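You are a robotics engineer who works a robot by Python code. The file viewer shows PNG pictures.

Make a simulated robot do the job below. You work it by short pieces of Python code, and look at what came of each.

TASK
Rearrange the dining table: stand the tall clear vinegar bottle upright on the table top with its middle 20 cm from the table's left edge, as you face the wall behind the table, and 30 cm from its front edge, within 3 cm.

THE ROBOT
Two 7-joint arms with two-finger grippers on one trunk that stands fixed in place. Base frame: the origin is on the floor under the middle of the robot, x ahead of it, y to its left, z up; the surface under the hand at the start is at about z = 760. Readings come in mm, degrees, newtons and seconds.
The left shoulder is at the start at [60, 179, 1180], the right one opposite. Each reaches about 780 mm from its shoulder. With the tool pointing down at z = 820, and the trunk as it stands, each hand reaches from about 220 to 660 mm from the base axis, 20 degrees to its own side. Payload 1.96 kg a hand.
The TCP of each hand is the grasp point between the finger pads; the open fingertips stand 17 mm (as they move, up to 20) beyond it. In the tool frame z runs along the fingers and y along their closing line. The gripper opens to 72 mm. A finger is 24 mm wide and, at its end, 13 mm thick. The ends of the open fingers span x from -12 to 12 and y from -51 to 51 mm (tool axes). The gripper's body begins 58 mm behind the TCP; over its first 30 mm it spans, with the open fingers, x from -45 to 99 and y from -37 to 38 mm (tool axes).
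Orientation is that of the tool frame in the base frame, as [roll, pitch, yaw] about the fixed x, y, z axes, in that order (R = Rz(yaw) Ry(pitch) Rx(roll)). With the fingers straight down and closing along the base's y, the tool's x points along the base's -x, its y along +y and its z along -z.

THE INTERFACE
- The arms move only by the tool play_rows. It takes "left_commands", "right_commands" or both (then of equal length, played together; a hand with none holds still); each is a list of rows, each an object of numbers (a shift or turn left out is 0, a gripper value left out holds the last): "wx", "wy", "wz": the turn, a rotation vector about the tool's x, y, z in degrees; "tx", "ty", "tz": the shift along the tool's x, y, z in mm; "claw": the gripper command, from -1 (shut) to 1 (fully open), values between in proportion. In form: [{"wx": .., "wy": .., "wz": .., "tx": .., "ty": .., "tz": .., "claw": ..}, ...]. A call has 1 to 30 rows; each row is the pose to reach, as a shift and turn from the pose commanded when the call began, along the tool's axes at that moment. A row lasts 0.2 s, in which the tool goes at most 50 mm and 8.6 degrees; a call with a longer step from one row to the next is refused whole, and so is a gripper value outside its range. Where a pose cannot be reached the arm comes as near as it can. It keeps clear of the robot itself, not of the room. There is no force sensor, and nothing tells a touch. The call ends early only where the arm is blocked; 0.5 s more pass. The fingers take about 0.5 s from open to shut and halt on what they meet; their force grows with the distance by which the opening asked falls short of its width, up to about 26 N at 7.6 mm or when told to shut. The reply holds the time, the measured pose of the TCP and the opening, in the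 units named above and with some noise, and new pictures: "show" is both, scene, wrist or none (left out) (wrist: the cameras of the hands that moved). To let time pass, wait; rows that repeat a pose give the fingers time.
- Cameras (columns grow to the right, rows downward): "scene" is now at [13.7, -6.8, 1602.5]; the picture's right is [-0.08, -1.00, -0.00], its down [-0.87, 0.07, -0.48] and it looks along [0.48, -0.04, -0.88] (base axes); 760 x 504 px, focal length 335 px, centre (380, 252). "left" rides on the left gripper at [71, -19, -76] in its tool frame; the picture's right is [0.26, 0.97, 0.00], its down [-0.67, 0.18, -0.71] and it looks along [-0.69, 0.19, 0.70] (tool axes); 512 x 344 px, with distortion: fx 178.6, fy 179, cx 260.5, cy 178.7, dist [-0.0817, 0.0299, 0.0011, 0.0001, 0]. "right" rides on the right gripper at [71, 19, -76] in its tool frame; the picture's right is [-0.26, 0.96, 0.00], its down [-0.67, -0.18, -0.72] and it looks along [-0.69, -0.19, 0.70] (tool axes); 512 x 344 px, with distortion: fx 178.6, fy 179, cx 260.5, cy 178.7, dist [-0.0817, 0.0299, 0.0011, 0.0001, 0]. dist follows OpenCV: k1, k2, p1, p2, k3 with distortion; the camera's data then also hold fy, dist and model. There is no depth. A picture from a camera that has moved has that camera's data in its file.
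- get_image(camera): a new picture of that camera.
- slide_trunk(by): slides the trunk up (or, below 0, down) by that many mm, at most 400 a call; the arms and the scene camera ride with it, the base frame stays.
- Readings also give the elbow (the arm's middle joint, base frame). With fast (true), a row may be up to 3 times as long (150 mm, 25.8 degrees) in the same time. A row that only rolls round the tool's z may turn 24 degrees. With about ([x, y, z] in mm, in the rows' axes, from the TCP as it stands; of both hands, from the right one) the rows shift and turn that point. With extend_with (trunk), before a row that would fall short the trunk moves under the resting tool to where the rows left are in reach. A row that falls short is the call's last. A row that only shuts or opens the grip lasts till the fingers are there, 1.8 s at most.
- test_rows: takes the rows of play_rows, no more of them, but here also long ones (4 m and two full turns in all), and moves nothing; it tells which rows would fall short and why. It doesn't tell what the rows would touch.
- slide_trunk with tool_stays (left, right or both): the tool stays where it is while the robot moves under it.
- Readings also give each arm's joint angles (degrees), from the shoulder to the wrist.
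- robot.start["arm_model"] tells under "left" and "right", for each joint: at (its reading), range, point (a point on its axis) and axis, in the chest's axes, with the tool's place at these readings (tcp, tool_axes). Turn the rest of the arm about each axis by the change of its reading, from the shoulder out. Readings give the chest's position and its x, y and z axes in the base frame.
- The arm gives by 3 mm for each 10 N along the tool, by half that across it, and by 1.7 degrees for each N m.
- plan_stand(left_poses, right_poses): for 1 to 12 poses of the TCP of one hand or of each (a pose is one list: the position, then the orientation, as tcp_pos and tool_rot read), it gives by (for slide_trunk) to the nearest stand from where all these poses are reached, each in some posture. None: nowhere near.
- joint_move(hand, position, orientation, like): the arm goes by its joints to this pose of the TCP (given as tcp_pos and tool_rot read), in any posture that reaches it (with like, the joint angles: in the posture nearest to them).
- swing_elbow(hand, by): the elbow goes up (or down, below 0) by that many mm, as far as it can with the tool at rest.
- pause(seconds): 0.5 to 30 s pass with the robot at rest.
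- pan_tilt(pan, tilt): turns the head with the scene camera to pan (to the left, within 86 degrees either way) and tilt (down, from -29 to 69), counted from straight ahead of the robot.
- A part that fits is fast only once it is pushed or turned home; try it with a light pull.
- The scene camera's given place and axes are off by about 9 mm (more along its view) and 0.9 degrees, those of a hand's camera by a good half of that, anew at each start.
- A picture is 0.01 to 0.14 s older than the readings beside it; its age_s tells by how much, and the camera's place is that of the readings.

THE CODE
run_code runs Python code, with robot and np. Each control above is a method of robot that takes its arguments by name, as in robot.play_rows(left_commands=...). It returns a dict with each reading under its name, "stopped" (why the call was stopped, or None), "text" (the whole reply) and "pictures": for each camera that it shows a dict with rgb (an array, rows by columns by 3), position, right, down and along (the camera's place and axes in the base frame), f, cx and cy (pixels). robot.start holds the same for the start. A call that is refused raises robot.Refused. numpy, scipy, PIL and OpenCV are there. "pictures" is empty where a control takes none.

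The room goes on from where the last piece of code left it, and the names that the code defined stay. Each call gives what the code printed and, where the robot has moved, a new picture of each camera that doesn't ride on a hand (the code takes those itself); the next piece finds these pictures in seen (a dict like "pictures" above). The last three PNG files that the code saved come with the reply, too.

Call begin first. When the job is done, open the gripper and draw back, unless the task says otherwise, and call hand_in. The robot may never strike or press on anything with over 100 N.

Request:
begin()

```text
The code runs in /workdir/runs/start0.
time: 0.0
left_tcp_pos: [447.8, 87.3, 1027.2]
left_tool_rot: [180.0, 0.0, 180.0]
left_gripper_width: 72.0
left_joint angles: [-12.2, 25.4, 1.2, 108.4, -0.7, 46.2, 13.7]
left_elbow: [204.7, 147.7, 1409.2]
right_tcp_pos: [374.9, -274.6, 1037.7]
right_tool_rot: [-180.0, -0.1, -180.0]
right_gripper_width: 72.2
right_joint angles: [17.9, 12.7, 1.3, 125.2, -0.5, 42.1, -16.2]
right_elbow: [147.3, -207.8, 1437.6]
trunk travel left (down, up): [-725.0, 265.0]
chest position: [2.4, -1.0, 1180.1]
chest axes: [[1.0, -0.0002, -0.0017], [0.0002, 1.0, 0.0005], [0.0017, -0.0005, 1.0]]
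head pan, tilt: [-4.8, 61.3]
at 0 s; pictures: scene
```

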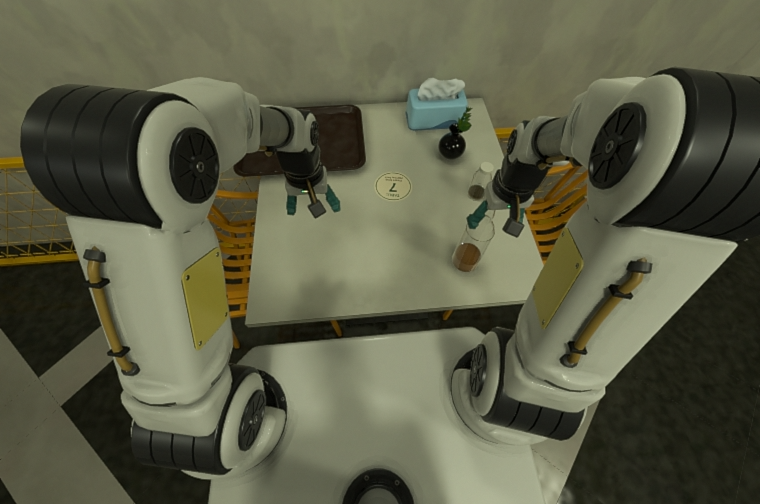

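```python
from PIL import Image
import cv2
print(robot.start.keys())
def save(p,name,s=2):
    im=Image.fromarray(np.asarray(p['rgb']).astype(np.uint8))
    im=im.resize((im.width*s,im.height*s),Image.LANCZOS); im.save(name)
P={}
for c in ['scene','left','right']:
    r=robot.get_image(camera=c)
    p=r['pictures'][c]; P[c]=p
    print(c,{k:v for k,v in p.items() if k!='rgb'})
    save(p,c+'.png',2)
print(robot.start['arm_model'])
```

```text
dict_keys(['stopped', 'text', 'time', 'left_tcp_pos', 'left_tool_rot', 'left_gripper_width', 'left_joint angles', 'left_elbow', 'right_tcp_pos', 'right_tool_rot', 'right_gripper_width', 'right_joint angles', 'right_elbow', 'trunk travel left (down, up)', 'chest position', 'chest axes', 'head pan, tilt', 'pictures', 'arm_model'])
scene {'position': array([  13.7,   -6.8, 1602.5]), 'right': array([-8.400e-02, -9.965e-01, -4.000e-04]), 'down': array([-0.8745,  0.0739, -0.4794]), 'along': array([ 0.4778, -0.04  , -0.8776]), 'f': 335.4, 'cx': 380.0, 'cy': 252.0, 'age_s': 0.021}
left {'position': array([ 375.9,   68.1, 1104.8]), 'right': array([-2.618e-01,  9.651e-01,  7.000e-04]), 'down': array([0.675 , 0.1827, 0.7149]), 'along': array([ 0.6898,  0.1876, -0.6993]), 'f': 178.6, 'cx': 260.5, 'cy': 178.7, 'fy': 179.0, 'dist': array([-0.0817,  0.0299,  0.0011,  0.0001,  0.    ]), 'model': 'radial', 'age_s': 0.019}
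right {'position': array([ 306.1, -254.2, 1114.4]), 'right': array([ 0.2616,  0.9652, -0.0015]), 'down': array([ 0.676 , -0.1822,  0.7141]), 'along': array([ 0.689 , -0.1878, -0.7001]), 'f': 178.6, 'cx': 260.5, 'cy': 178.7, 'fy': 179.0, 'dist': array([-0.0817,  0.0299,  0.0011,  0.0001,  0.    ]), 'model': 'radial', 'age_s': 0.022}
{'left': {'at': [-12.18, 25.44, 1.18, 108.36, -0.71, 46.16, 13.73], 'range': [[-129.0, 129.0], [-18.0, 155.0], [-147.0, 147.0], [2.0, 147.0], [-164.0, 164.0], [-115.0, 55.0], [-172.0, 172.0]], 'point': [[58.2, 179.1, -99.6], [58.0, 179.1, 0.4], [91.9, 171.8, 73.6], [201.3, 147.5, 229.6], [295.0, 125.1, 185.4], [444.5, 88.5, 38.3], [444.7, 88.5, -31.7]], 'axis': [[-0.0017, 0.0005, 1.0], [0.211, 0.9775, -0.0001], [-0.4184, 0.0902, -0.9038], [0.2291, 0.9734, -0.0089], [-0.7024, 0.1717, 0.6908], [0.2374, 0.9714, 0.0], [-0.0026, 0.0006, 1.0]], 'slides': [False, False, False, False, False, False, False], 'tcp': [445.0, 88.4, -149.7], 'tool_axes': [[-1.0, 0.0001, -0.0026], [0.0001, 1.0, -0.0006], [0.0026, -0.0006, -1.0]]}, 'right': {'at': [17.9, 12.7, 1.31, 125.16, -0.52, 42.1, -16.22], 'range': [[-129.0, 129.0], [-18.0, 155.0], [-147.0, 147.0], [2.0, 147.0], [-164.0, 164.0], [-115.0, 55.0], [-172.0, 172.0]], 'point': [[58.2, -178.0, -99.4], [58.0, -178.0, 0.6], [74.9, -183.4, 79.6], [146.4, -205.7, 256.5], [235.5, -232.0, 205.5], [372.9, -272.2, 47.9], [373.0, -272.3, -22.1]], 'axis': [[0.0017, -0.0005, -1.0], [0.3073, 0.9516, 0.0], [0.2076, -0.0671, 0.9759], [0.2859, 0.9582, 0.005], [0.6452, -0.1886, -0.7403], [0.2794, 0.9602, -0.0011], [0.002, -0.0017, -1.0]], 'slides': [False, False, False, False, False, False, False], 'tcp': [373.3, -272.5, -140.1], 'tool_axes': [[-1.0, 0.0, -0.002], [0.0, 1.0, -0.0017], [0.002, -0.0017, -1.0]]}}
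at 0 s; pictures: scene.png, left.png, right.png
```

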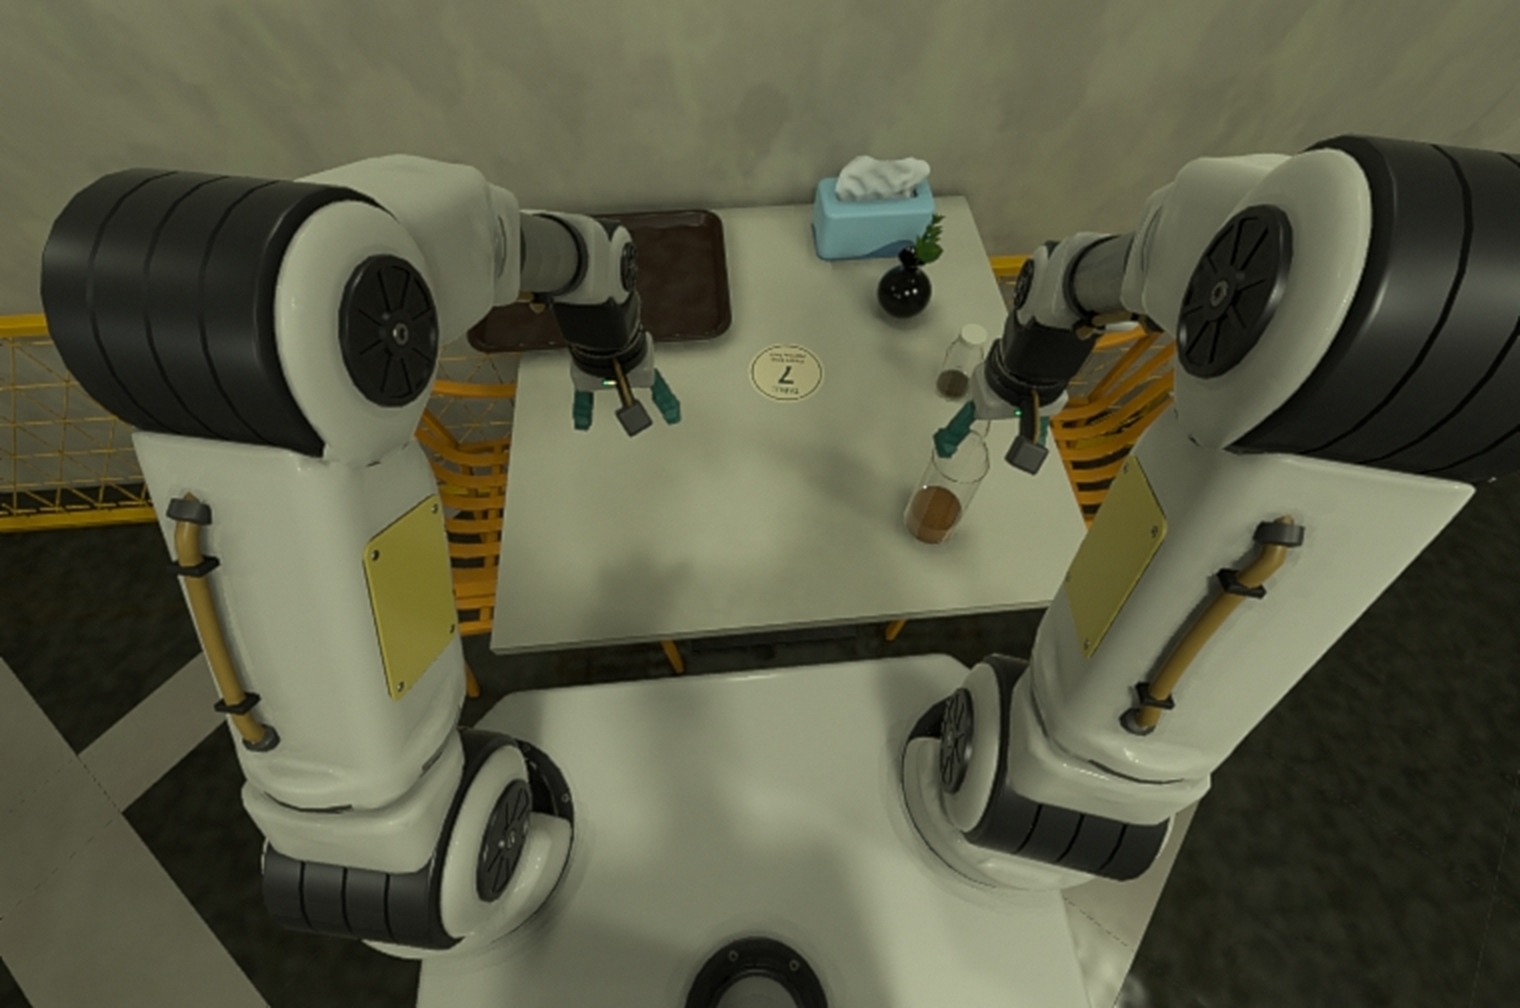

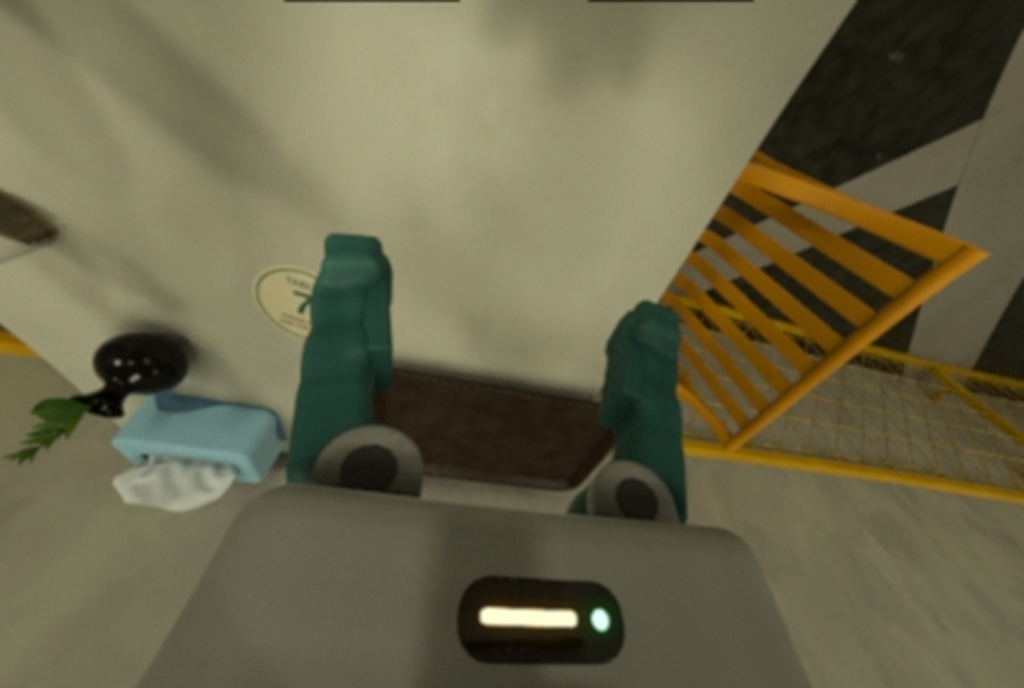

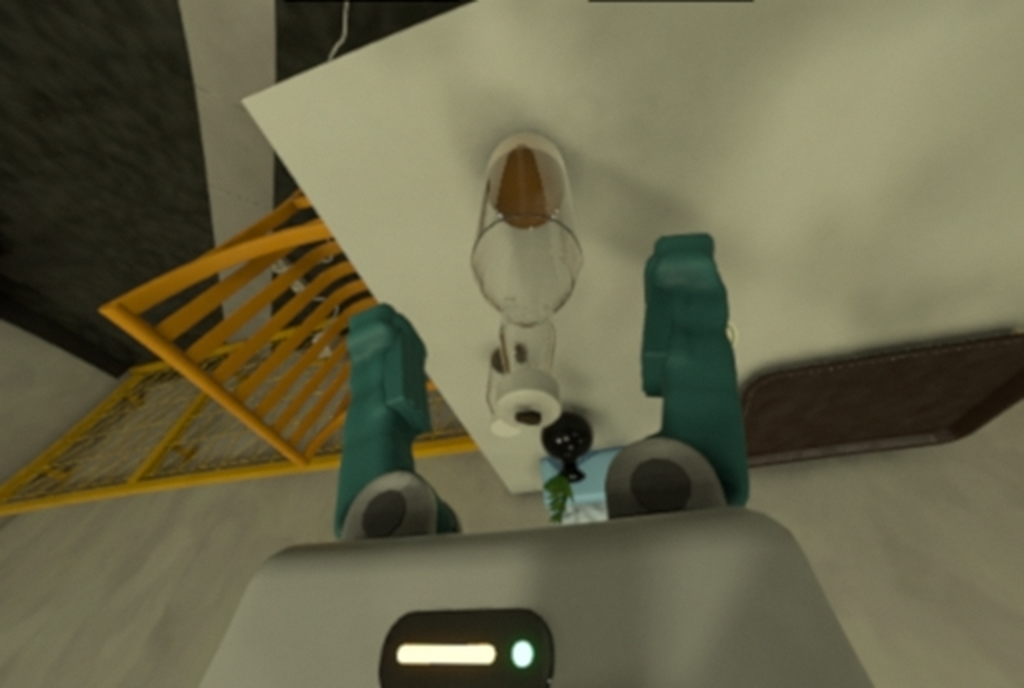

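```python
from scipy.spatial.transform import Rotation as Rot
def ray(p,u,v):
    if 'dist' in p:
        K=np.array([[p['f'],0,p['cx']],[0,p['fy'],p['cy']],[0,0,1]])
        x,y=cv2.undistortPoints(np.array([[[u,v]]],float),K,np.array(p['dist'],float))[0,0]
    else:
        x,y=(u-p['cx'])/p['f'],(v-p['cy'])/p['f']
    d=np.array(p['along'])+x*np.array(p['right'])+y*np.array(p['down'])
    return np.array(p['position'],float),d/np.linalg.norm(d)
def onz(p,u,v,z=760):
    o,d=ray(p,u,v); return o+d*(z-o[2])/d[2]
def proj(p,X):
    X=np.atleast_2d(np.array(X,float))-p['position']
    c=np.stack([X@p['right'],X@p['down'],X@p['along']],1)
    if 'dist' in p:
        K=np.array([[p['f'],0,p['cx']],[0,p['fy'],p['cy']],[0,0,1]])
        return cv2.projectPoints(c,np.zeros(3),np.zeros(3),K,np.array(p['dist'],float))[0][:,0]
    return c[:,:2]/c[:,2:]*p['f']+[p['cx'],p['cy']]
def tri(rays):
    A=np.zeros((3,3));b=np.zeros(3)
    for o,d in rays:
        M=np.eye(3)-np.outer(d,d);A+=M;b+=M@o
    X=np.linalg.solve(A,b)
    return X,[float(np.linalg.norm(np.cross(X-o,d))) for o,d in rays]
np.set_printoptions(precision=1,suppress=True)
s=P['scene']
for n,(u,v) in dict(FL=(492,648),Fr=(1050,600),L=(520,360),BR=(964,197),R=(1085,530),bot=(930,520),small=(953,385),vase=(905,300),seven=(787,372),back=(750,208)).items():
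    print(n,onz(s,u/2,v/2))
r=P['right']
for n,(u,v) in dict(FR=(243,101),F=(475,2),BR=(512,492),bot=(524,165)).items():
    print(n,onz(r,u/2,v/2))
l=P['left']
for n,(u,v) in dict(L1=(857,2),L2=(680,270),seven=(297,300)).items():
    print(n,onz(l,u/2,v/2))
def crop(p,box,name,s=5):
    im=Image.fromarray(np.asarray(p['rgb']).astype(np.uint8)).crop(box)
    im.resize((im.width*s,im.height*s),Image.BICUBIC).save(name)
crop(s,(400,70,580,320),'c1.png',5)
crop(r,(200,40,330,260),'c2.png',5)
```

```text
FL [291.8 314.6 760. ]
Fr [ 295.3 -416.5  760. ]
L [770.3 320.2 760. ]
BR [1104.7 -489.1  760. ]
R [ 392.7 -495.5  760. ]
bot [ 426.5 -282.3  760. ]
small [ 660.7 -368.   760. ]
vase [ 848.9 -326.7  760. ]
seven [ 709.1 -108.6  760. ]
back [1107.8  -79.9  760. ]
FR [ 294.2 -495.5  760. ]
F [ 291.7 -285.4  760. ]
BR [1082.1 -486.9  760. ]
bot [ 409.5 -279.9  760. ]
L1 [311.3 294.4 760. ]
L2 [534.1 296.2 760. ]
seven [ 690.7 -128.8  760. ]
at 0 s; pictures: c1.png, c2.png
```

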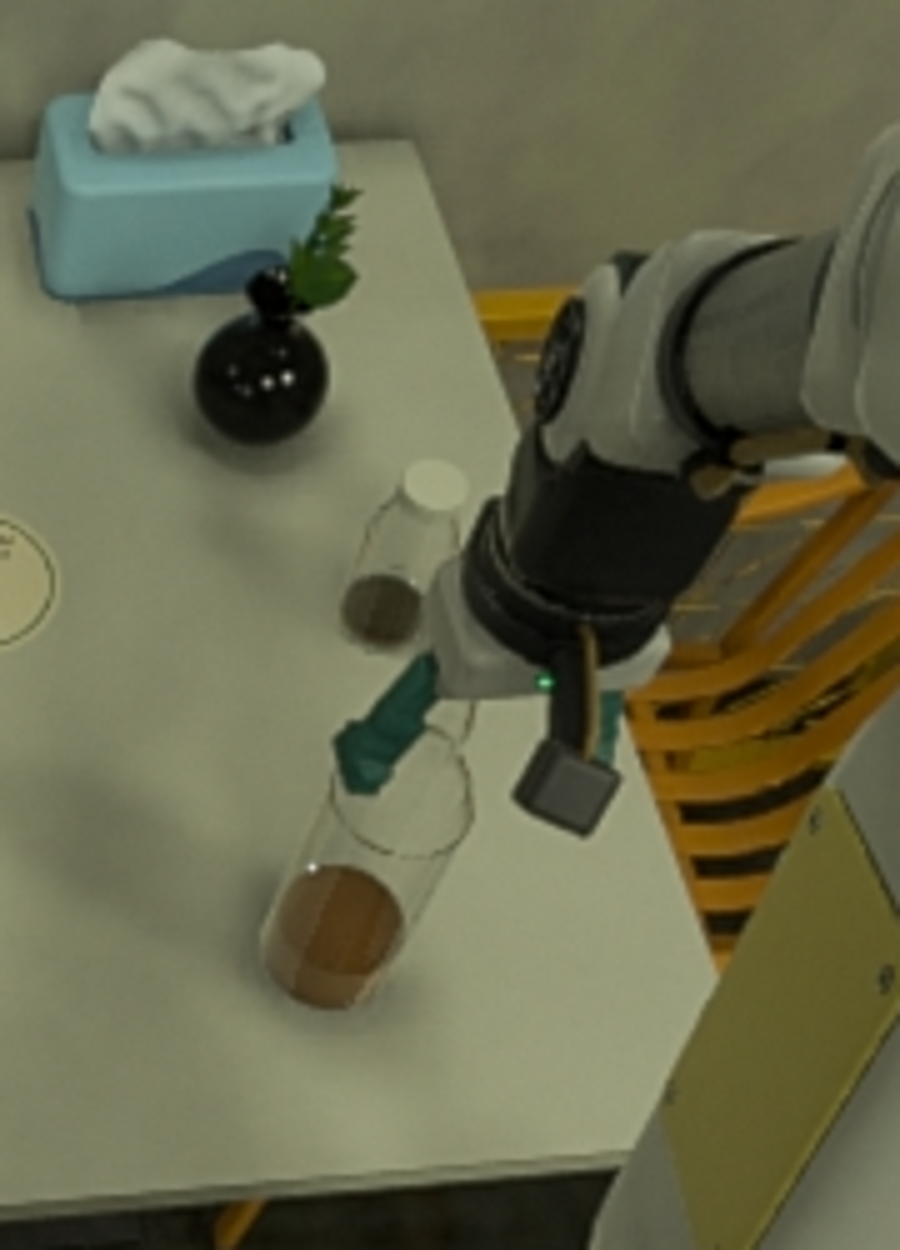

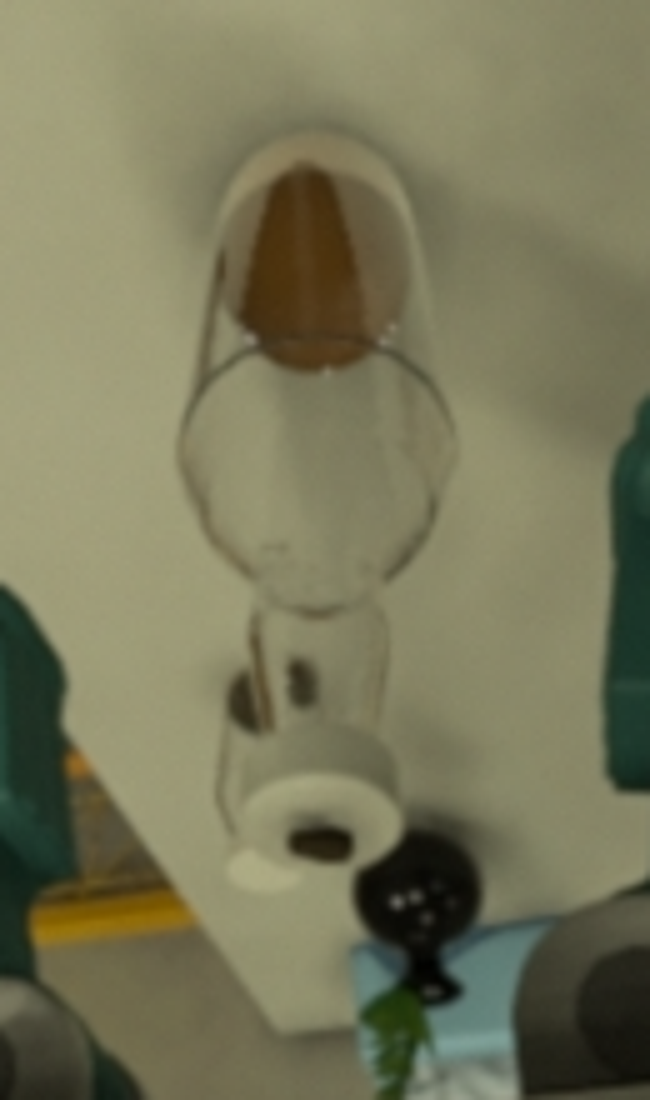

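```python
state=dict(robot.start)
def upd(r):
    for k,v in r.items():
        if k not in('pictures','text'): state[k]=v
    return r
def pose(h):
    return np.array(state[h+'_tcp_pos'],float),Rot.from_euler('xyz',state[h+'_tool_rot'],degrees=True)
def mkrows(h,pos,R=None,step=25,astep=5,claw=None,ease=True):
    p0,R0=pose(h)
    if R is None: R=R0
    t=R0.inv().apply(np.array(pos,float)-p0); w=(R0.inv()*R).as_rotvec(degrees=True)
    k=1.5 if ease else 1
    n=int(max(1,np.ceil(k*np.linalg.norm(t)/step),np.ceil(k*np.linalg.norm(w)/astep)))
    n=min(n,30)
    rows=[]
    for i in range(1,n+1):
        a=i/n
        if ease: a=a*a*(3-2*a)
        d=dict(zip(['tx','ty','tz','wx','wy','wz'],[float(x) for x in np.r_[a*t,a*w]]))
        if claw is not None: d['claw']=claw
        rows.append(d)
    return rows
def rep(h):
    print(h,np.array(state[h+'_tcp_pos']),np.array(state[h+'_tool_rot']),'w',state[h+'_gripper_width'],'q',np.array(state[h+'_joint angles']),'elbow',np.array(state[h+'_elbow']),'stop',state.get('stopped'),'chest',np.array(state['chest position']))
def go(h,pos,R=None,**k):
    rows=mkrows(h,pos,R,**k)
    r=upd(robot.play_rows(**{h+'_commands':rows})); rep(h); return r
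def pic(c,name=None,s=2):
    r=upd(robot.get_image(camera=c)); p=r['pictures'][c]
    if name: save(p,name,s)
    return p
p,R=pose('right')
go('right',p+[0,0,90])
R2=pic('right','right.png')
```

```text
right [ 375.3 -273.5 1109.4] [-179.9    0.  -180. ] w 72.2 q [ 17.9   3.2   1.2 121.4  -0.1  55.2 -16.6] elbow [ 108.4 -193.6 1449.3] stop None chest [   2.4   -1.  1180.1]
at 2 s; pictures: scene, right.png
```

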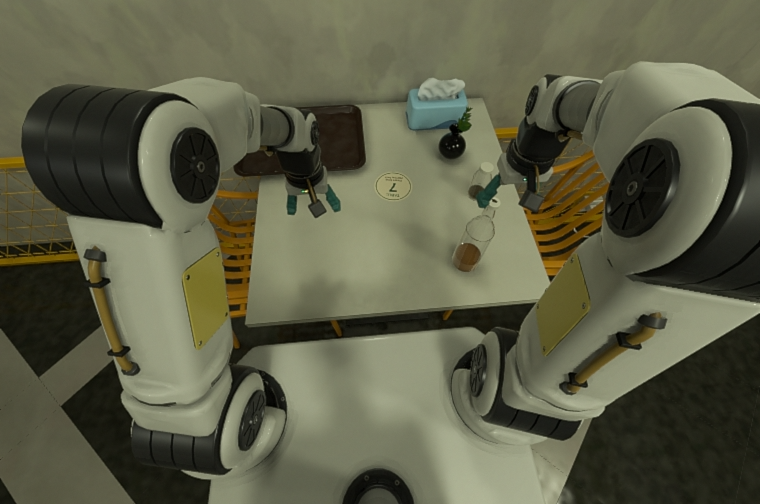

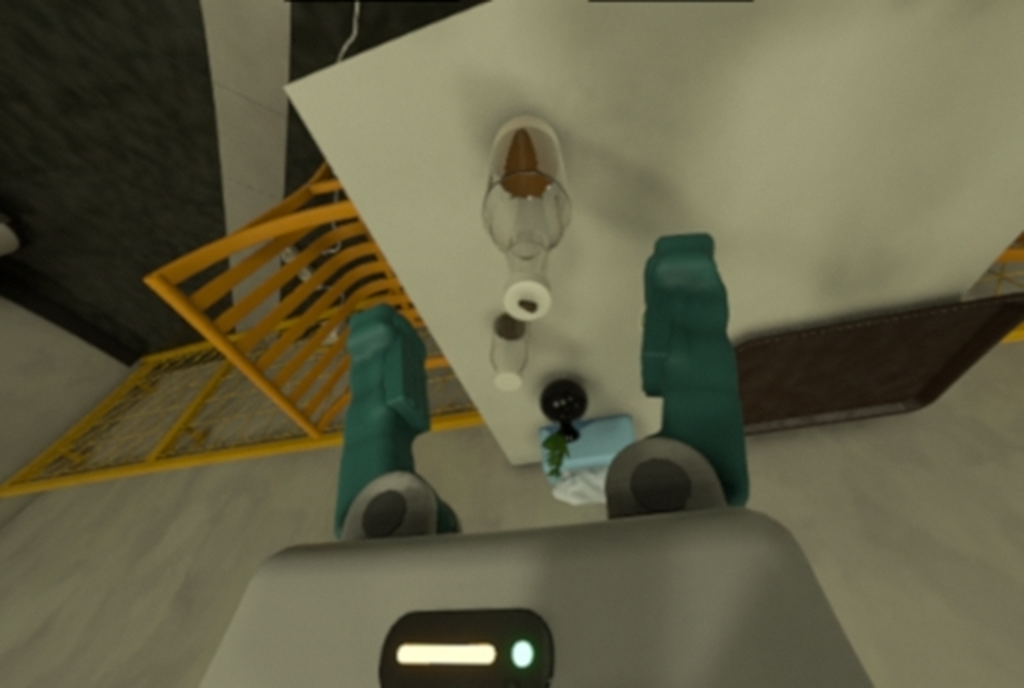

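```python
S2=seen['scene']
crop(S2,(430,150,540,290),'c1.png',8)
crop(R2,(215,40,315,210),'c2.png',7)
print('cap',tri([ray(r,529/2,412/2),ray(R2,527/2,301/2),ray(S2,495,202)]))
print('cap',tri([ray(r,529/2,412/2),ray(R2,527/2,301/2)]))
print('FR',tri([ray(r,243/2,101/2),ray(R2,284/2,88/2)]),onz(R2,284/2,88/2))
print('BR',tri([ray(r,512/2,492/2),ray(R2,511/2,463/2),ray(S2,482,98.5)]))
print(onz(R2,526/2,152/2))
```

```text
cap (array([ 417.8, -281.4, 1032.9]), [1.041734592807304, 3.5259650527787936, 4.525112301888805])
cap (array([ 410.8, -279.4, 1036.9]), [0.22845651848552712, 0.22845651848561505])
FR (array([ 294. , -487.9,  771.2]), [0.634083253203915, 0.6340832532038737]) [ 293.1 -494.2  760. ]
BR (array([1143.5, -506.5,  728. ]), [3.647231580643433, 5.309874842760717, 1.6984779244543222])
[ 416.  -278.2  760. ]
at 2 s; pictures: c1.png, c2.png
```

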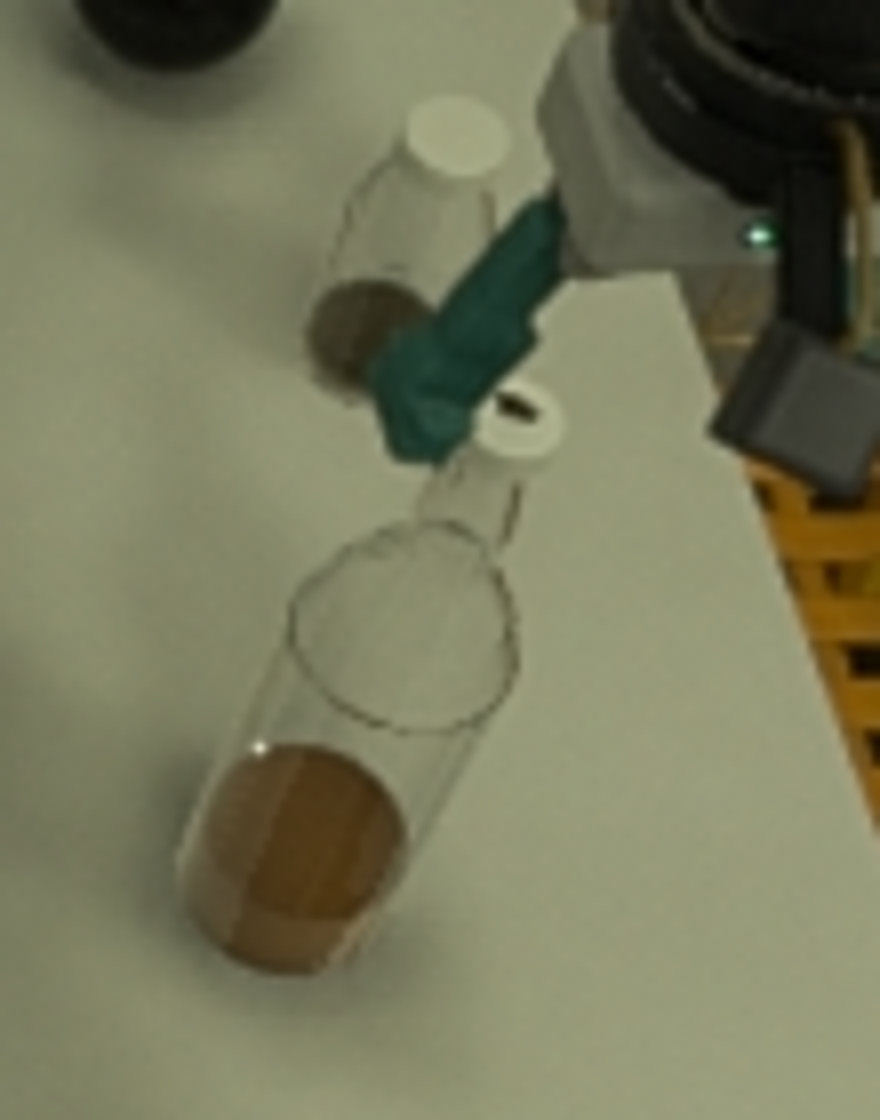

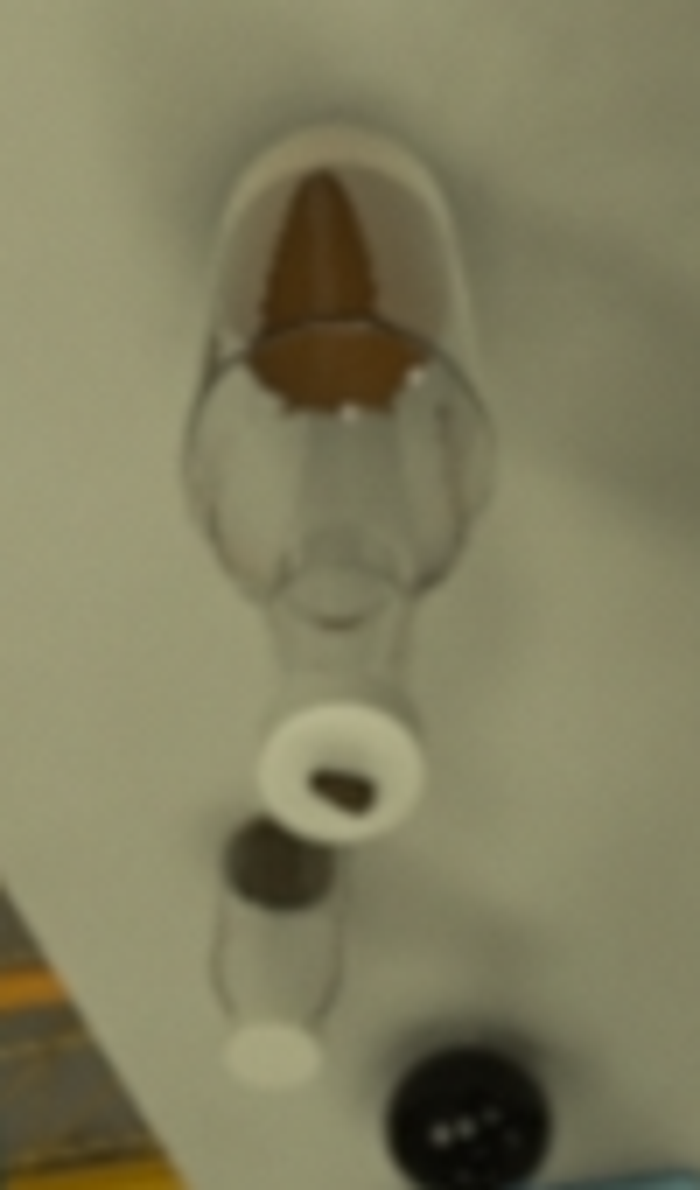

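```python
print('chairR',tri([ray(r,102/2,311/2),ray(R2,146/2,278/2)]))
upd(robot.slide_trunk(by=100)); rep('left'); rep('right')
p,R=pose('left')
go('left',[400,230,1060],R)
L1=pic('left','left.png')
```

```text
chairR (array([ 413.4, -801.5,  793.9]), [1.357172319829354, 1.3571723198292671])
left [ 449.9   86.  1127.1] [179.9  -0.1 180. ] w 72.0 q [-12.   25.6   1.4 108.2  -0.9  46.2  13.9] elbow [ 206.   147.6 1508.6] stop None chest [   1.7   -1.8 1280.1]
right [ 375.4 -273.7 1209.2] [-179.9    0.3  180. ] w 72.2 q [ 16.4   3.   -0.4 121.6   0.1  54.8 -16.8] elbow [ 105.9 -190.9 1546.5] stop None chest [   1.7   -1.8 1280.1]
left [ 398.   230.5 1062. ] [180.   -0.1 180. ] w 72.0 q [  7.6  27.1  -1.3 122.8   1.1  30.   -9.8] elbow [ 211.   199.1 1504. ] stop None chest [   1.5   -0.5 1280.6]
at 7 s; pictures: scene, left.png
```

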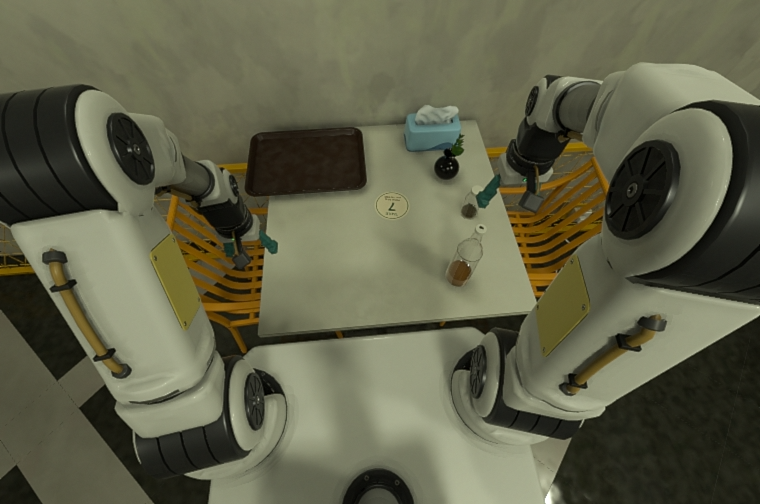

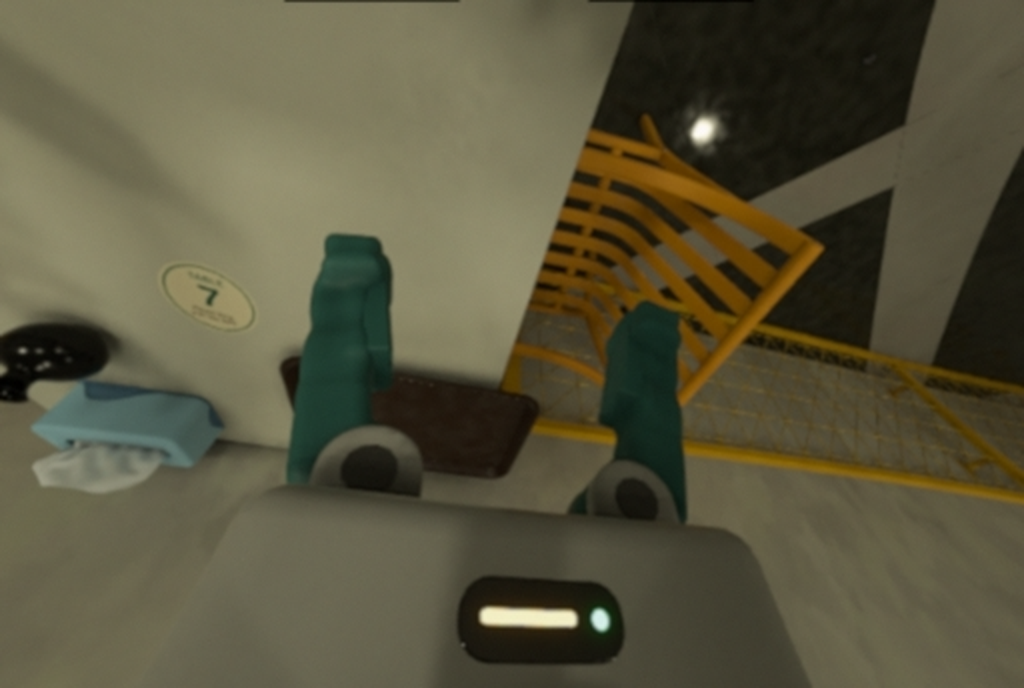

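```python
S3=seen['scene']; save(S3,'scene.png',2)
Rdown=Rot.from_euler('xyz',[180,0,180],degrees=True)
def RY(a): return Rot.from_euler('y',a,degrees=True)
def RZ(a): return Rot.from_euler('z',a,degrees=True)
go('left',[380,130,1000],RY(18)*Rdown)
L2=pic('left','left.png')
go('left',[380,350,1020],RY(18)*Rdown)
L3=pic('left','left2.png')
```

```text
left [380.3 130.9 999.3] [-180.   -17.8  179.9] w 72.0 q [ -6.2  44.7   1.  110.1   2.1  42.8   5.2] elbow [ 271.6  153.7 1446.4] stop None chest [   1.8   -0.9 1280.6]
left [ 379.9  350.9 1020.2] [-179.8  -17.8  179.9] w 72.0 q [ 19.4  45.6  -6.4 102.2  -3.5  48.7 -21.9] elbow [ 265.1  256.6 1444.8] stop None chest [   1.9    1.6 1279.2]
at 12 s; pictures: scene, scene.png, left.png, left2.png
```

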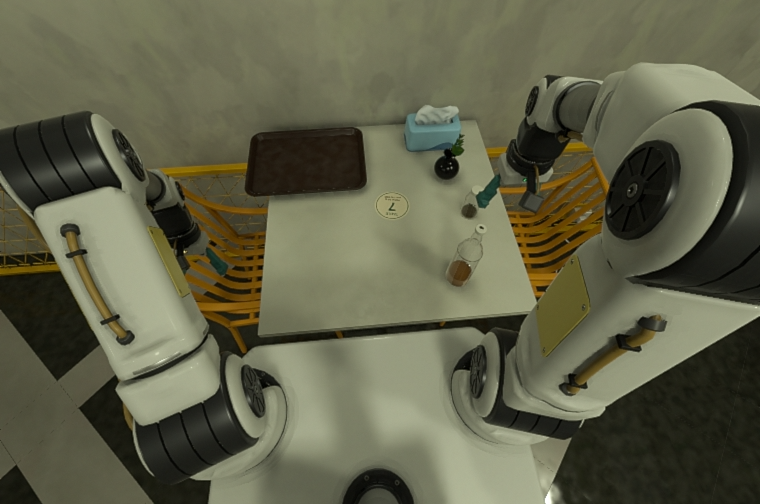

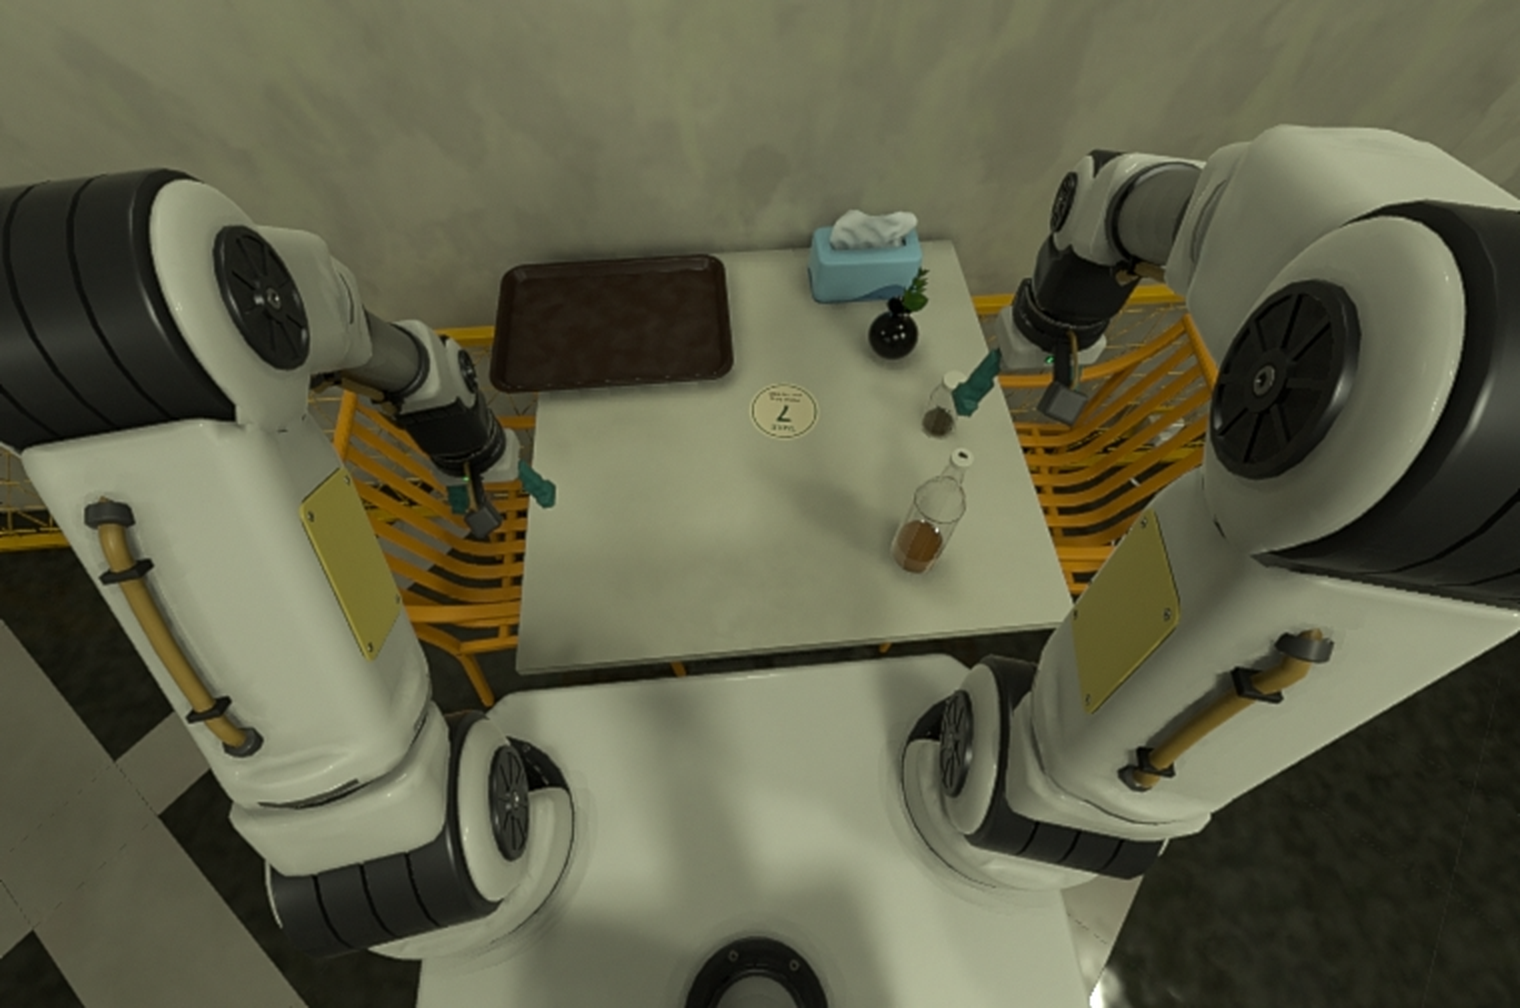

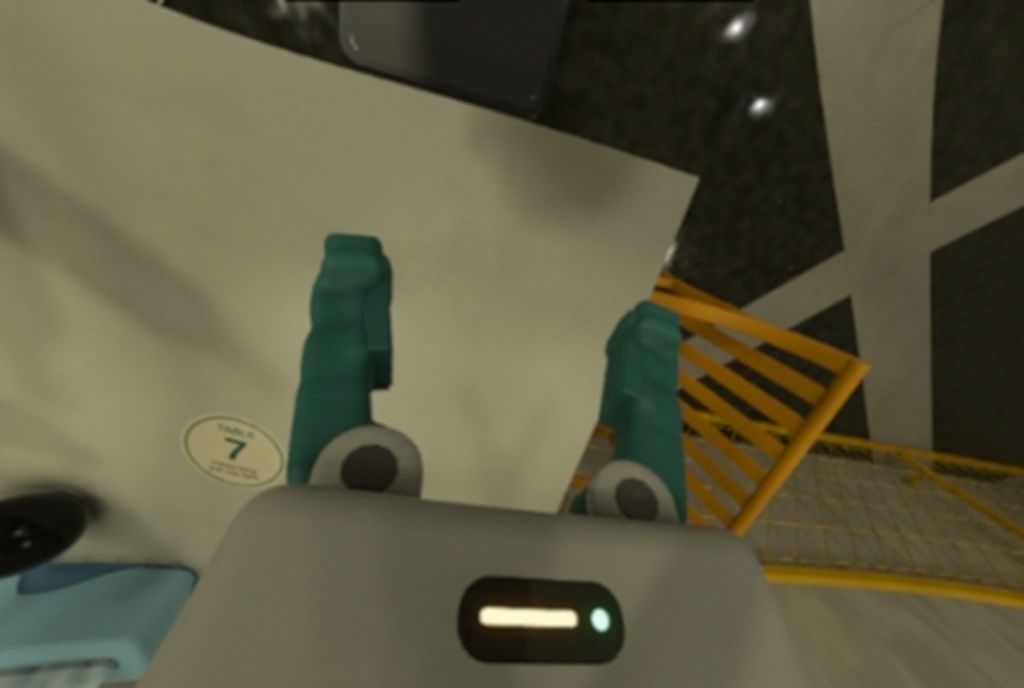

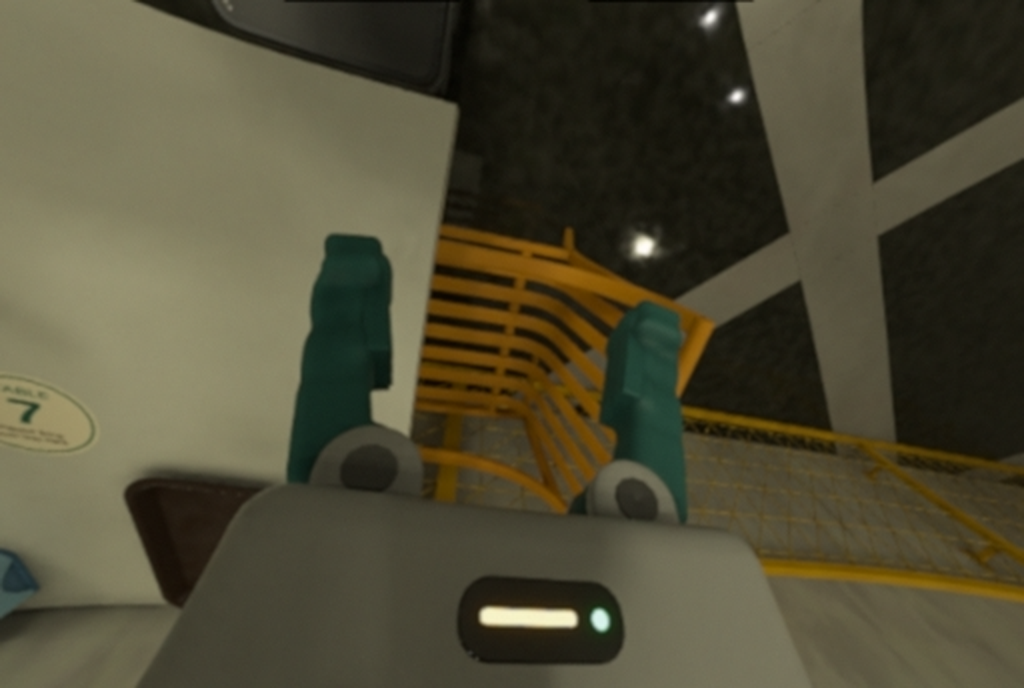

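```python
print('FL',tri([ray(L2,699/2,178/2),ray(L3,456/2,105/2)]))
print('seven',tri([ray(L2,234/2,450/2),ray(L3,24/2,412/2),ray(L1,208/2,297/2)]))
for z in (750,755,760):
    print(z)
    print(' L2',[onz(L2,u/2,v/2,z) for u,v in [(699,178),(652,298),(559,510),(160,7),(400,80)]])
    print(' L3',[onz(L3,u/2,v/2,z) for u,v in [(456,105),(430,290),(411,430),(135,1),(300,60)]])
    print(' L1',[onz(L1,u/2,v/2,z) for u,v in [(634,1),(567,195),(500,386)]])
    print(' S3',[onz(S3,u/2,v/2,z) for u,v in [(516,669),(538,395),(1066,620),(952,240),(1072,600),(785,411)]])
    print(' R2',[onz(R2,u/2,v/2,z) for u,v in [(284,88),(490,1),(511,463)]])
```

```text
FL (array([293.8, 294.2, 757.7]), [1.1474482921516582, 1.1474482921517033])
seven (array([ 694.7, -123.3,  760.3]), [1.235489648940269, 1.2685333477604042, 0.22986750908904854])
750
 L2 [array([291.7, 298.5, 750. ]), array([410. , 301.5, 750. ]), array([740.3, 301.7, 750. ]), array([ 292.2, -129. ,  750. ]), array([288.8,  30.6, 750. ])]
 L3 [array([294.1, 293.4, 750. ]), array([461.7, 296. , 750. ]), array([649.9, 296.6, 750. ]), array([293.6,  62.1, 750. ]), array([294. , 167.8, 750. ])]
 L1 [array([296. , 296.7, 750. ]), array([454.9, 298.3, 750. ]), array([783.5, 299.3, 750. ])]
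 S3 [array([294.3, 319.5, 750. ]), array([785.4, 324.6, 750. ]), array([ 299.8, -484.3,  750. ]), array([1117.6, -496.4,  750. ]), array([ 329.6, -502.8,  750. ]), array([ 713.8, -109. ,  750. ])]
 R2 [array([ 292.8, -499.8,  750. ]), array([ 289.8, -278.2,  750. ]), array([1092.7, -492.7,  750. ])]
755
 L2 [array([292.3, 295.8, 755. ]), array([408.9, 298.8, 755. ]), array([734.4, 299. , 755. ]), array([ 292.9, -125.5,  755. ]), array([289.4,  31.8, 755. ])]
 L3 [array([294.6, 294. , 755. ]), array([459.9, 296.5, 755. ]), array([645.5, 297.1, 755. ]), array([294.1,  65.8, 755. ]), array([294.6, 170.1, 755. ])]
 L1 [array([296.4, 295.7, 755. ]), array([453.3, 297.2, 755. ]), array([777.6, 298.2, 755. ])]
 S3 [array([292.9, 317.8, 755. ]), array([781.3, 322.8, 755. ]), array([ 298.3, -481.8,  755. ]), array([1111.8, -493.8,  755. ]), array([ 328. , -500.1,  755. ]), array([ 710.1, -108.5,  755. ])]
 R2 [array([ 292.9, -497. ,  755. ]), array([ 290. , -277.9,  755. ]), array([1083.7, -489.9,  755. ])]
760
 L2 [array([292.9, 293. , 760. ]), array([407.8, 296. , 760. ]), array([728.5, 296.2, 760. ]), array([ 293.5, -121.9,  760. ]), array([290.1,  32.9, 760. ])]
 L3 [array([295.2, 294.5, 760. ]), array([458.2, 297. , 760. ]), array([641.2, 297.6, 760. ]), array([294.7,  69.5, 760. ]), array([295.2, 172.3, 760. ])]
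 L1 [array([296.7, 294.6, 760. ]), array([451.6, 296.1, 760. ]), array([771.7, 297.1, 760. ])]
 S3 [array([291.4, 316.1, 760. ]), array([777.3, 321.1, 760. ]), array([ 296.8, -479.3,  760. ]), array([1106. , -491.2,  760. ]), array([ 326.3, -497.5,  760. ]), array([ 706.4, -107.9,  760. ])]
 R2 [array([ 293.1, -494.2,  760. ]), array([ 290.1, -277.7,  760. ]), array([1074.6, -487.2,  760. ])]
at 12 s; pictures: none, as the robot has not moved
```

```python
from scipy.optimize import least_squares
AM=robot.start['arm_model']
def fk(h,q,full=False):
    m=AM[h]; T=np.eye(4); pts=[]
    for i in range(7):
        a=np.array(m['axis'][i]); pt=np.array(m['point'][i])
        pts.append(T[:3,:3]@pt+T[:3,3])
        Rm=Rot.from_rotvec(a/np.linalg.norm(a)*np.radians(q[i]-m['at'][i])).as_matrix()
        Ti=np.eye(4);Ti[:3,:3]=Rm;Ti[:3,3]=pt-Rm@pt
        T=T@Ti
    c=np.array(state['chest position'])
    p=T[:3,:3]@np.array(m['tcp'])+T[:3,3]+c
    Rm=T[:3,:3]@np.array(m['tool_axes']).T
    if full: return p,Rot.from_matrix(Rm),np.array(pts)+c
    return p,Rot.from_matrix(Rm)
def ik(h,p,R,q0):
    rg=np.array(AM[h]['range']); q0=np.clip(q0,rg[:,0]+.5,rg[:,1]-.5)
    def f(q):
        pp,RR=fk(h,q); return np.r_[pp-p,3*(RR*R.inv()).as_rotvec(degrees=True),0.02*(q-q0)]
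    s_=least_squares(f,q0,bounds=(rg[:,0],rg[:,1])); return s_.x,np.linalg.norm(s_.fun[:6])
print(fk('right',state['right_joint angles'])[0],state['right_tcp_pos'])
def Rside(yaw,pitch=0): return RZ(yaw)*RY(-90+pitch)*Rdown
print(Rside(0).as_matrix())
for yaw in (0,20,35):
  for pitch in (0,20):
    Rg=Rside(yaw,pitch); z=Rg.apply([0,0,1]); q=np.array(state['right_joint angles'])
    print('yaw',yaw,'pitch',pitch)
    for p in [np.array([413,-280,1100])-80*z,np.array([413,-280,995])-80*z,np.array([413,-280,995]),np.array([500,-90,1030]),np.array([593,97,995])]:
        q,e=ik('right',p,Rg,q); pts=fk('right',q,True)[2]
        print('  ',p,q,round(e,1),'elbow',pts[3],'wrist',pts[5])
```

```text
[ 373.4 -270.1 1210.9] [375.3, -272.2, 1208.8]
[[-0. -0.  1.]
 [ 0.  1.  0.]
 [-1.  0. -0.]]
yaw 0 pitch 0
   [ 333. -280. 1100.] [ 77.8  63.2  15.3 147.  -68.2 -88.9 -32. ] 7.8 elbow [ 122.6 -424.6 1371.9] wrist [ 147.1 -285.7 1090.3]
   [ 333. -280.  995.] [ 74.7  85.3  10.5 129.2 -70.8 -90.7 -35.8] 0.0 elbow [ 137.6 -436.9 1268.1] wrist [ 145. -280.  995.]
   [ 413 -280  995] [ 69.5  85.8  21.7 122.  -60.1 -82.5 -33.7] 0.0 elbow [ 167.2 -426.2 1268. ] wrist [ 225. -280.  995.]
   [ 500  -90 1030] [ 44.2  99.1  46.2 117.  -34.4 -86.7 -57.5] 0.0 elbow [ 265.7 -341.8 1213.6] wrist [ 312.   -90.1 1029.9]
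   [593  97 995] [  1.  112.4  64.4  67.3 -21.  -77.2 -58.1] 0.0 elbow [ 304.4 -149.6 1163.3] wrist [405.   96.9 995. ]
yaw 0 pitch 20
   [ 337.8 -280.  1127.4] [  81.9   32.1   25.4  147.   104.9   55.  -172. ] 54.6 elbow [  98.2 -342.4 1492. ] wrist [ 186.6 -353.3 1189.8]
   [ 337.8 -280.  1022.4] [  54.    40.9    4.9  144.3  120.5   55.  -172. ] 68.2 elbow [ 181.2 -338.7 1461.5] wrist [ 199.3 -332.5 1147.1]
   [ 413 -280  995] [  33.4   49.5    1.1  131.9  140.2   55.  -172. ] 58.1 elbow [ 250.3 -301.  1429.1] wrist [ 275.9 -311.7 1115.3]
   [ 500  -90 1030] [  -0.1   48.8    3.3  125.2  164.    55.  -172. ] 59.7 elbow [ 285.5 -174.1 1432.1] wrist [ 353.  -158.1 1124.8]
   [593  97 995] [ -11.8   73.7   12.8   83.   164.    43.4 -172. ] 93.9 elbow [ 321.2 -114.  1323.7] wrist [ 457.8  -16.1 1057.2]
yaw 20 pitch 0
   [ 337.8 -307.4 1100. ] [ 129.    83.6   46.9  136.2   49.1   33.8 -170.6] 0.1 elbow [ -91.  -402.7 1286.1] wrist [ 161.2 -371.7 1099.9]
   [ 337.8 -307.4  995. ] [ 124.7  100.1   36.5  118.4   37.7   38.1 -172. ] 0.0 elbow [ -71.7 -402.4 1204.8] wrist [ 161.2 -371.7  994.9]
   [ 413 -280  995] [ 118.7  113.4   44.8  114.6   36.9   25.5 -172. ] 0.0 elbow [ -32.8 -396.9 1150. ] wrist [ 236.3 -344.3  994.9]
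   [ 500  -90 1030] [ 124.4  155.    38.5  117.4    2.    -7.4 -166.7] 0.1 elbow [  27.5 -262.5 1023.7] wrist [ 323.3 -154.4 1029.9]
   [593  97 995] [ 22.8 138.8  89.7  76.3 -60.7 -39.5 -73.5] 0.1 elbow [ 237.4 -213.4 1076.8] wrist [416.3  32.6 995. ]
yaw 20 pitch 20
   [ 342.4 -305.7 1127.4] [  87.6   31.3   27.3  145.3   91.    55.  -172. ] 6.3 elbow [  82.3 -341.9 1494.7] wrist [ 179.  -371.6 1196.3]
   [ 342.4 -305.7 1022.4] [ 124.1   85.9   45.4  133.8   49.7   13.8 -172. ] 0.0 elbow [ -71.5 -414.6 1274.9] wrist [ 176.3 -366.2 1086.6]
   [ 413 -280  995] [ 117.4  106.1   50.9  125.    44.5   -0.4 -172. ] 0.0 elbow [ -32.9 -413.6 1184. ] wrist [ 247.  -340.4 1059.2]
   [ 500  -90 1030] [ 105.7  152.    55.7  125.2    9.7  -38.2 -165.5] 0.0 elbow [  58.1 -289.5 1032.3] wrist [ 334.  -150.5 1094.2]
   [593  97 995] [  23.   139.9   98.8   84.7  -17.6  -42.2 -116.5] 0.0 elbow [ 237.3 -214.4 1077. ] wrist [ 427.    36.5 1059.2]
yaw 35 pitch 0
   [ 347.5 -325.9 1100. ] [ 128.9   93.9   57.1  122.9    8.2   41.7 -128.8] 0.0 elbow [ -85.7 -403.2 1242.5] wrist [ 193.5 -433.8 1099.9]
   [ 347.5 -325.9  995. ] [ 124.   106.8   47.5  106.3    3.2   47.2 -137.2] 0.0 elbow [ -59.7 -399.1 1179.2] wrist [ 193.5 -433.7  994.9]
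   [ 413 -280  995] [ 114.8  114.2   51.3  106.2    3.7   35.9 -137.5] 0.0 elbow [ -15.1 -403.2 1149.4] wrist [ 259.  -387.9  994.9]
   [ 500  -90 1030] [  95.2  136.5   58.5  113.2   -1.2    3.2 -142.8] 0.0 elbow [  73.9 -351.  1071.5] wrist [ 346.  -197.9 1029.9]
   [593  97 995] [  22.   155.   117.4   75.    14.2    2.4 -172. ] 8.1 elbow [ 190.8 -196.1 1042. ] wrist [446.7 -18.4 995.7]
yaw 35 pitch 20
   [ 351.4 -323.1 1127.4] [  91.4   38.9   31.9  132.3   67.5   55.  -159.6] 0.0 elbow [  73.1 -369.1 1471.4] wrist [ 206.7 -424.5 1191.6]
   [ 351.4 -323.1 1022.4] [  87.5   62.4   25.1  121.5   65.9   48.9 -171.9] 0.0 elbow [  85.5 -429.1 1377.3] wrist [ 206.7 -424.5 1086.6]
   [ 413 -280  995] [  90.2   79.3   39.3  116.8   62.6   30.1 -172. ] 0.0 elbow [  81.  -446.6 1304. ] wrist [ 268.3 -381.4 1059.2]
   [ 500  -90 1030] [  85.8  125.6   66.1  121.    29.   -22.3 -159.5] 0.0 elbow [ 107.3 -384.9 1111.5] wrist [ 355.3 -191.4 1094.2]
   [593  97 995] [  29.4  138.1   96.8   84.6    3.8  -26.4 -139.3] 0.0 elbow [ 236.7 -236.7 1081.9] wrist [ 448.3   -4.4 1059.2]
at 12 s; pictures: none, as the robot has not moved
```

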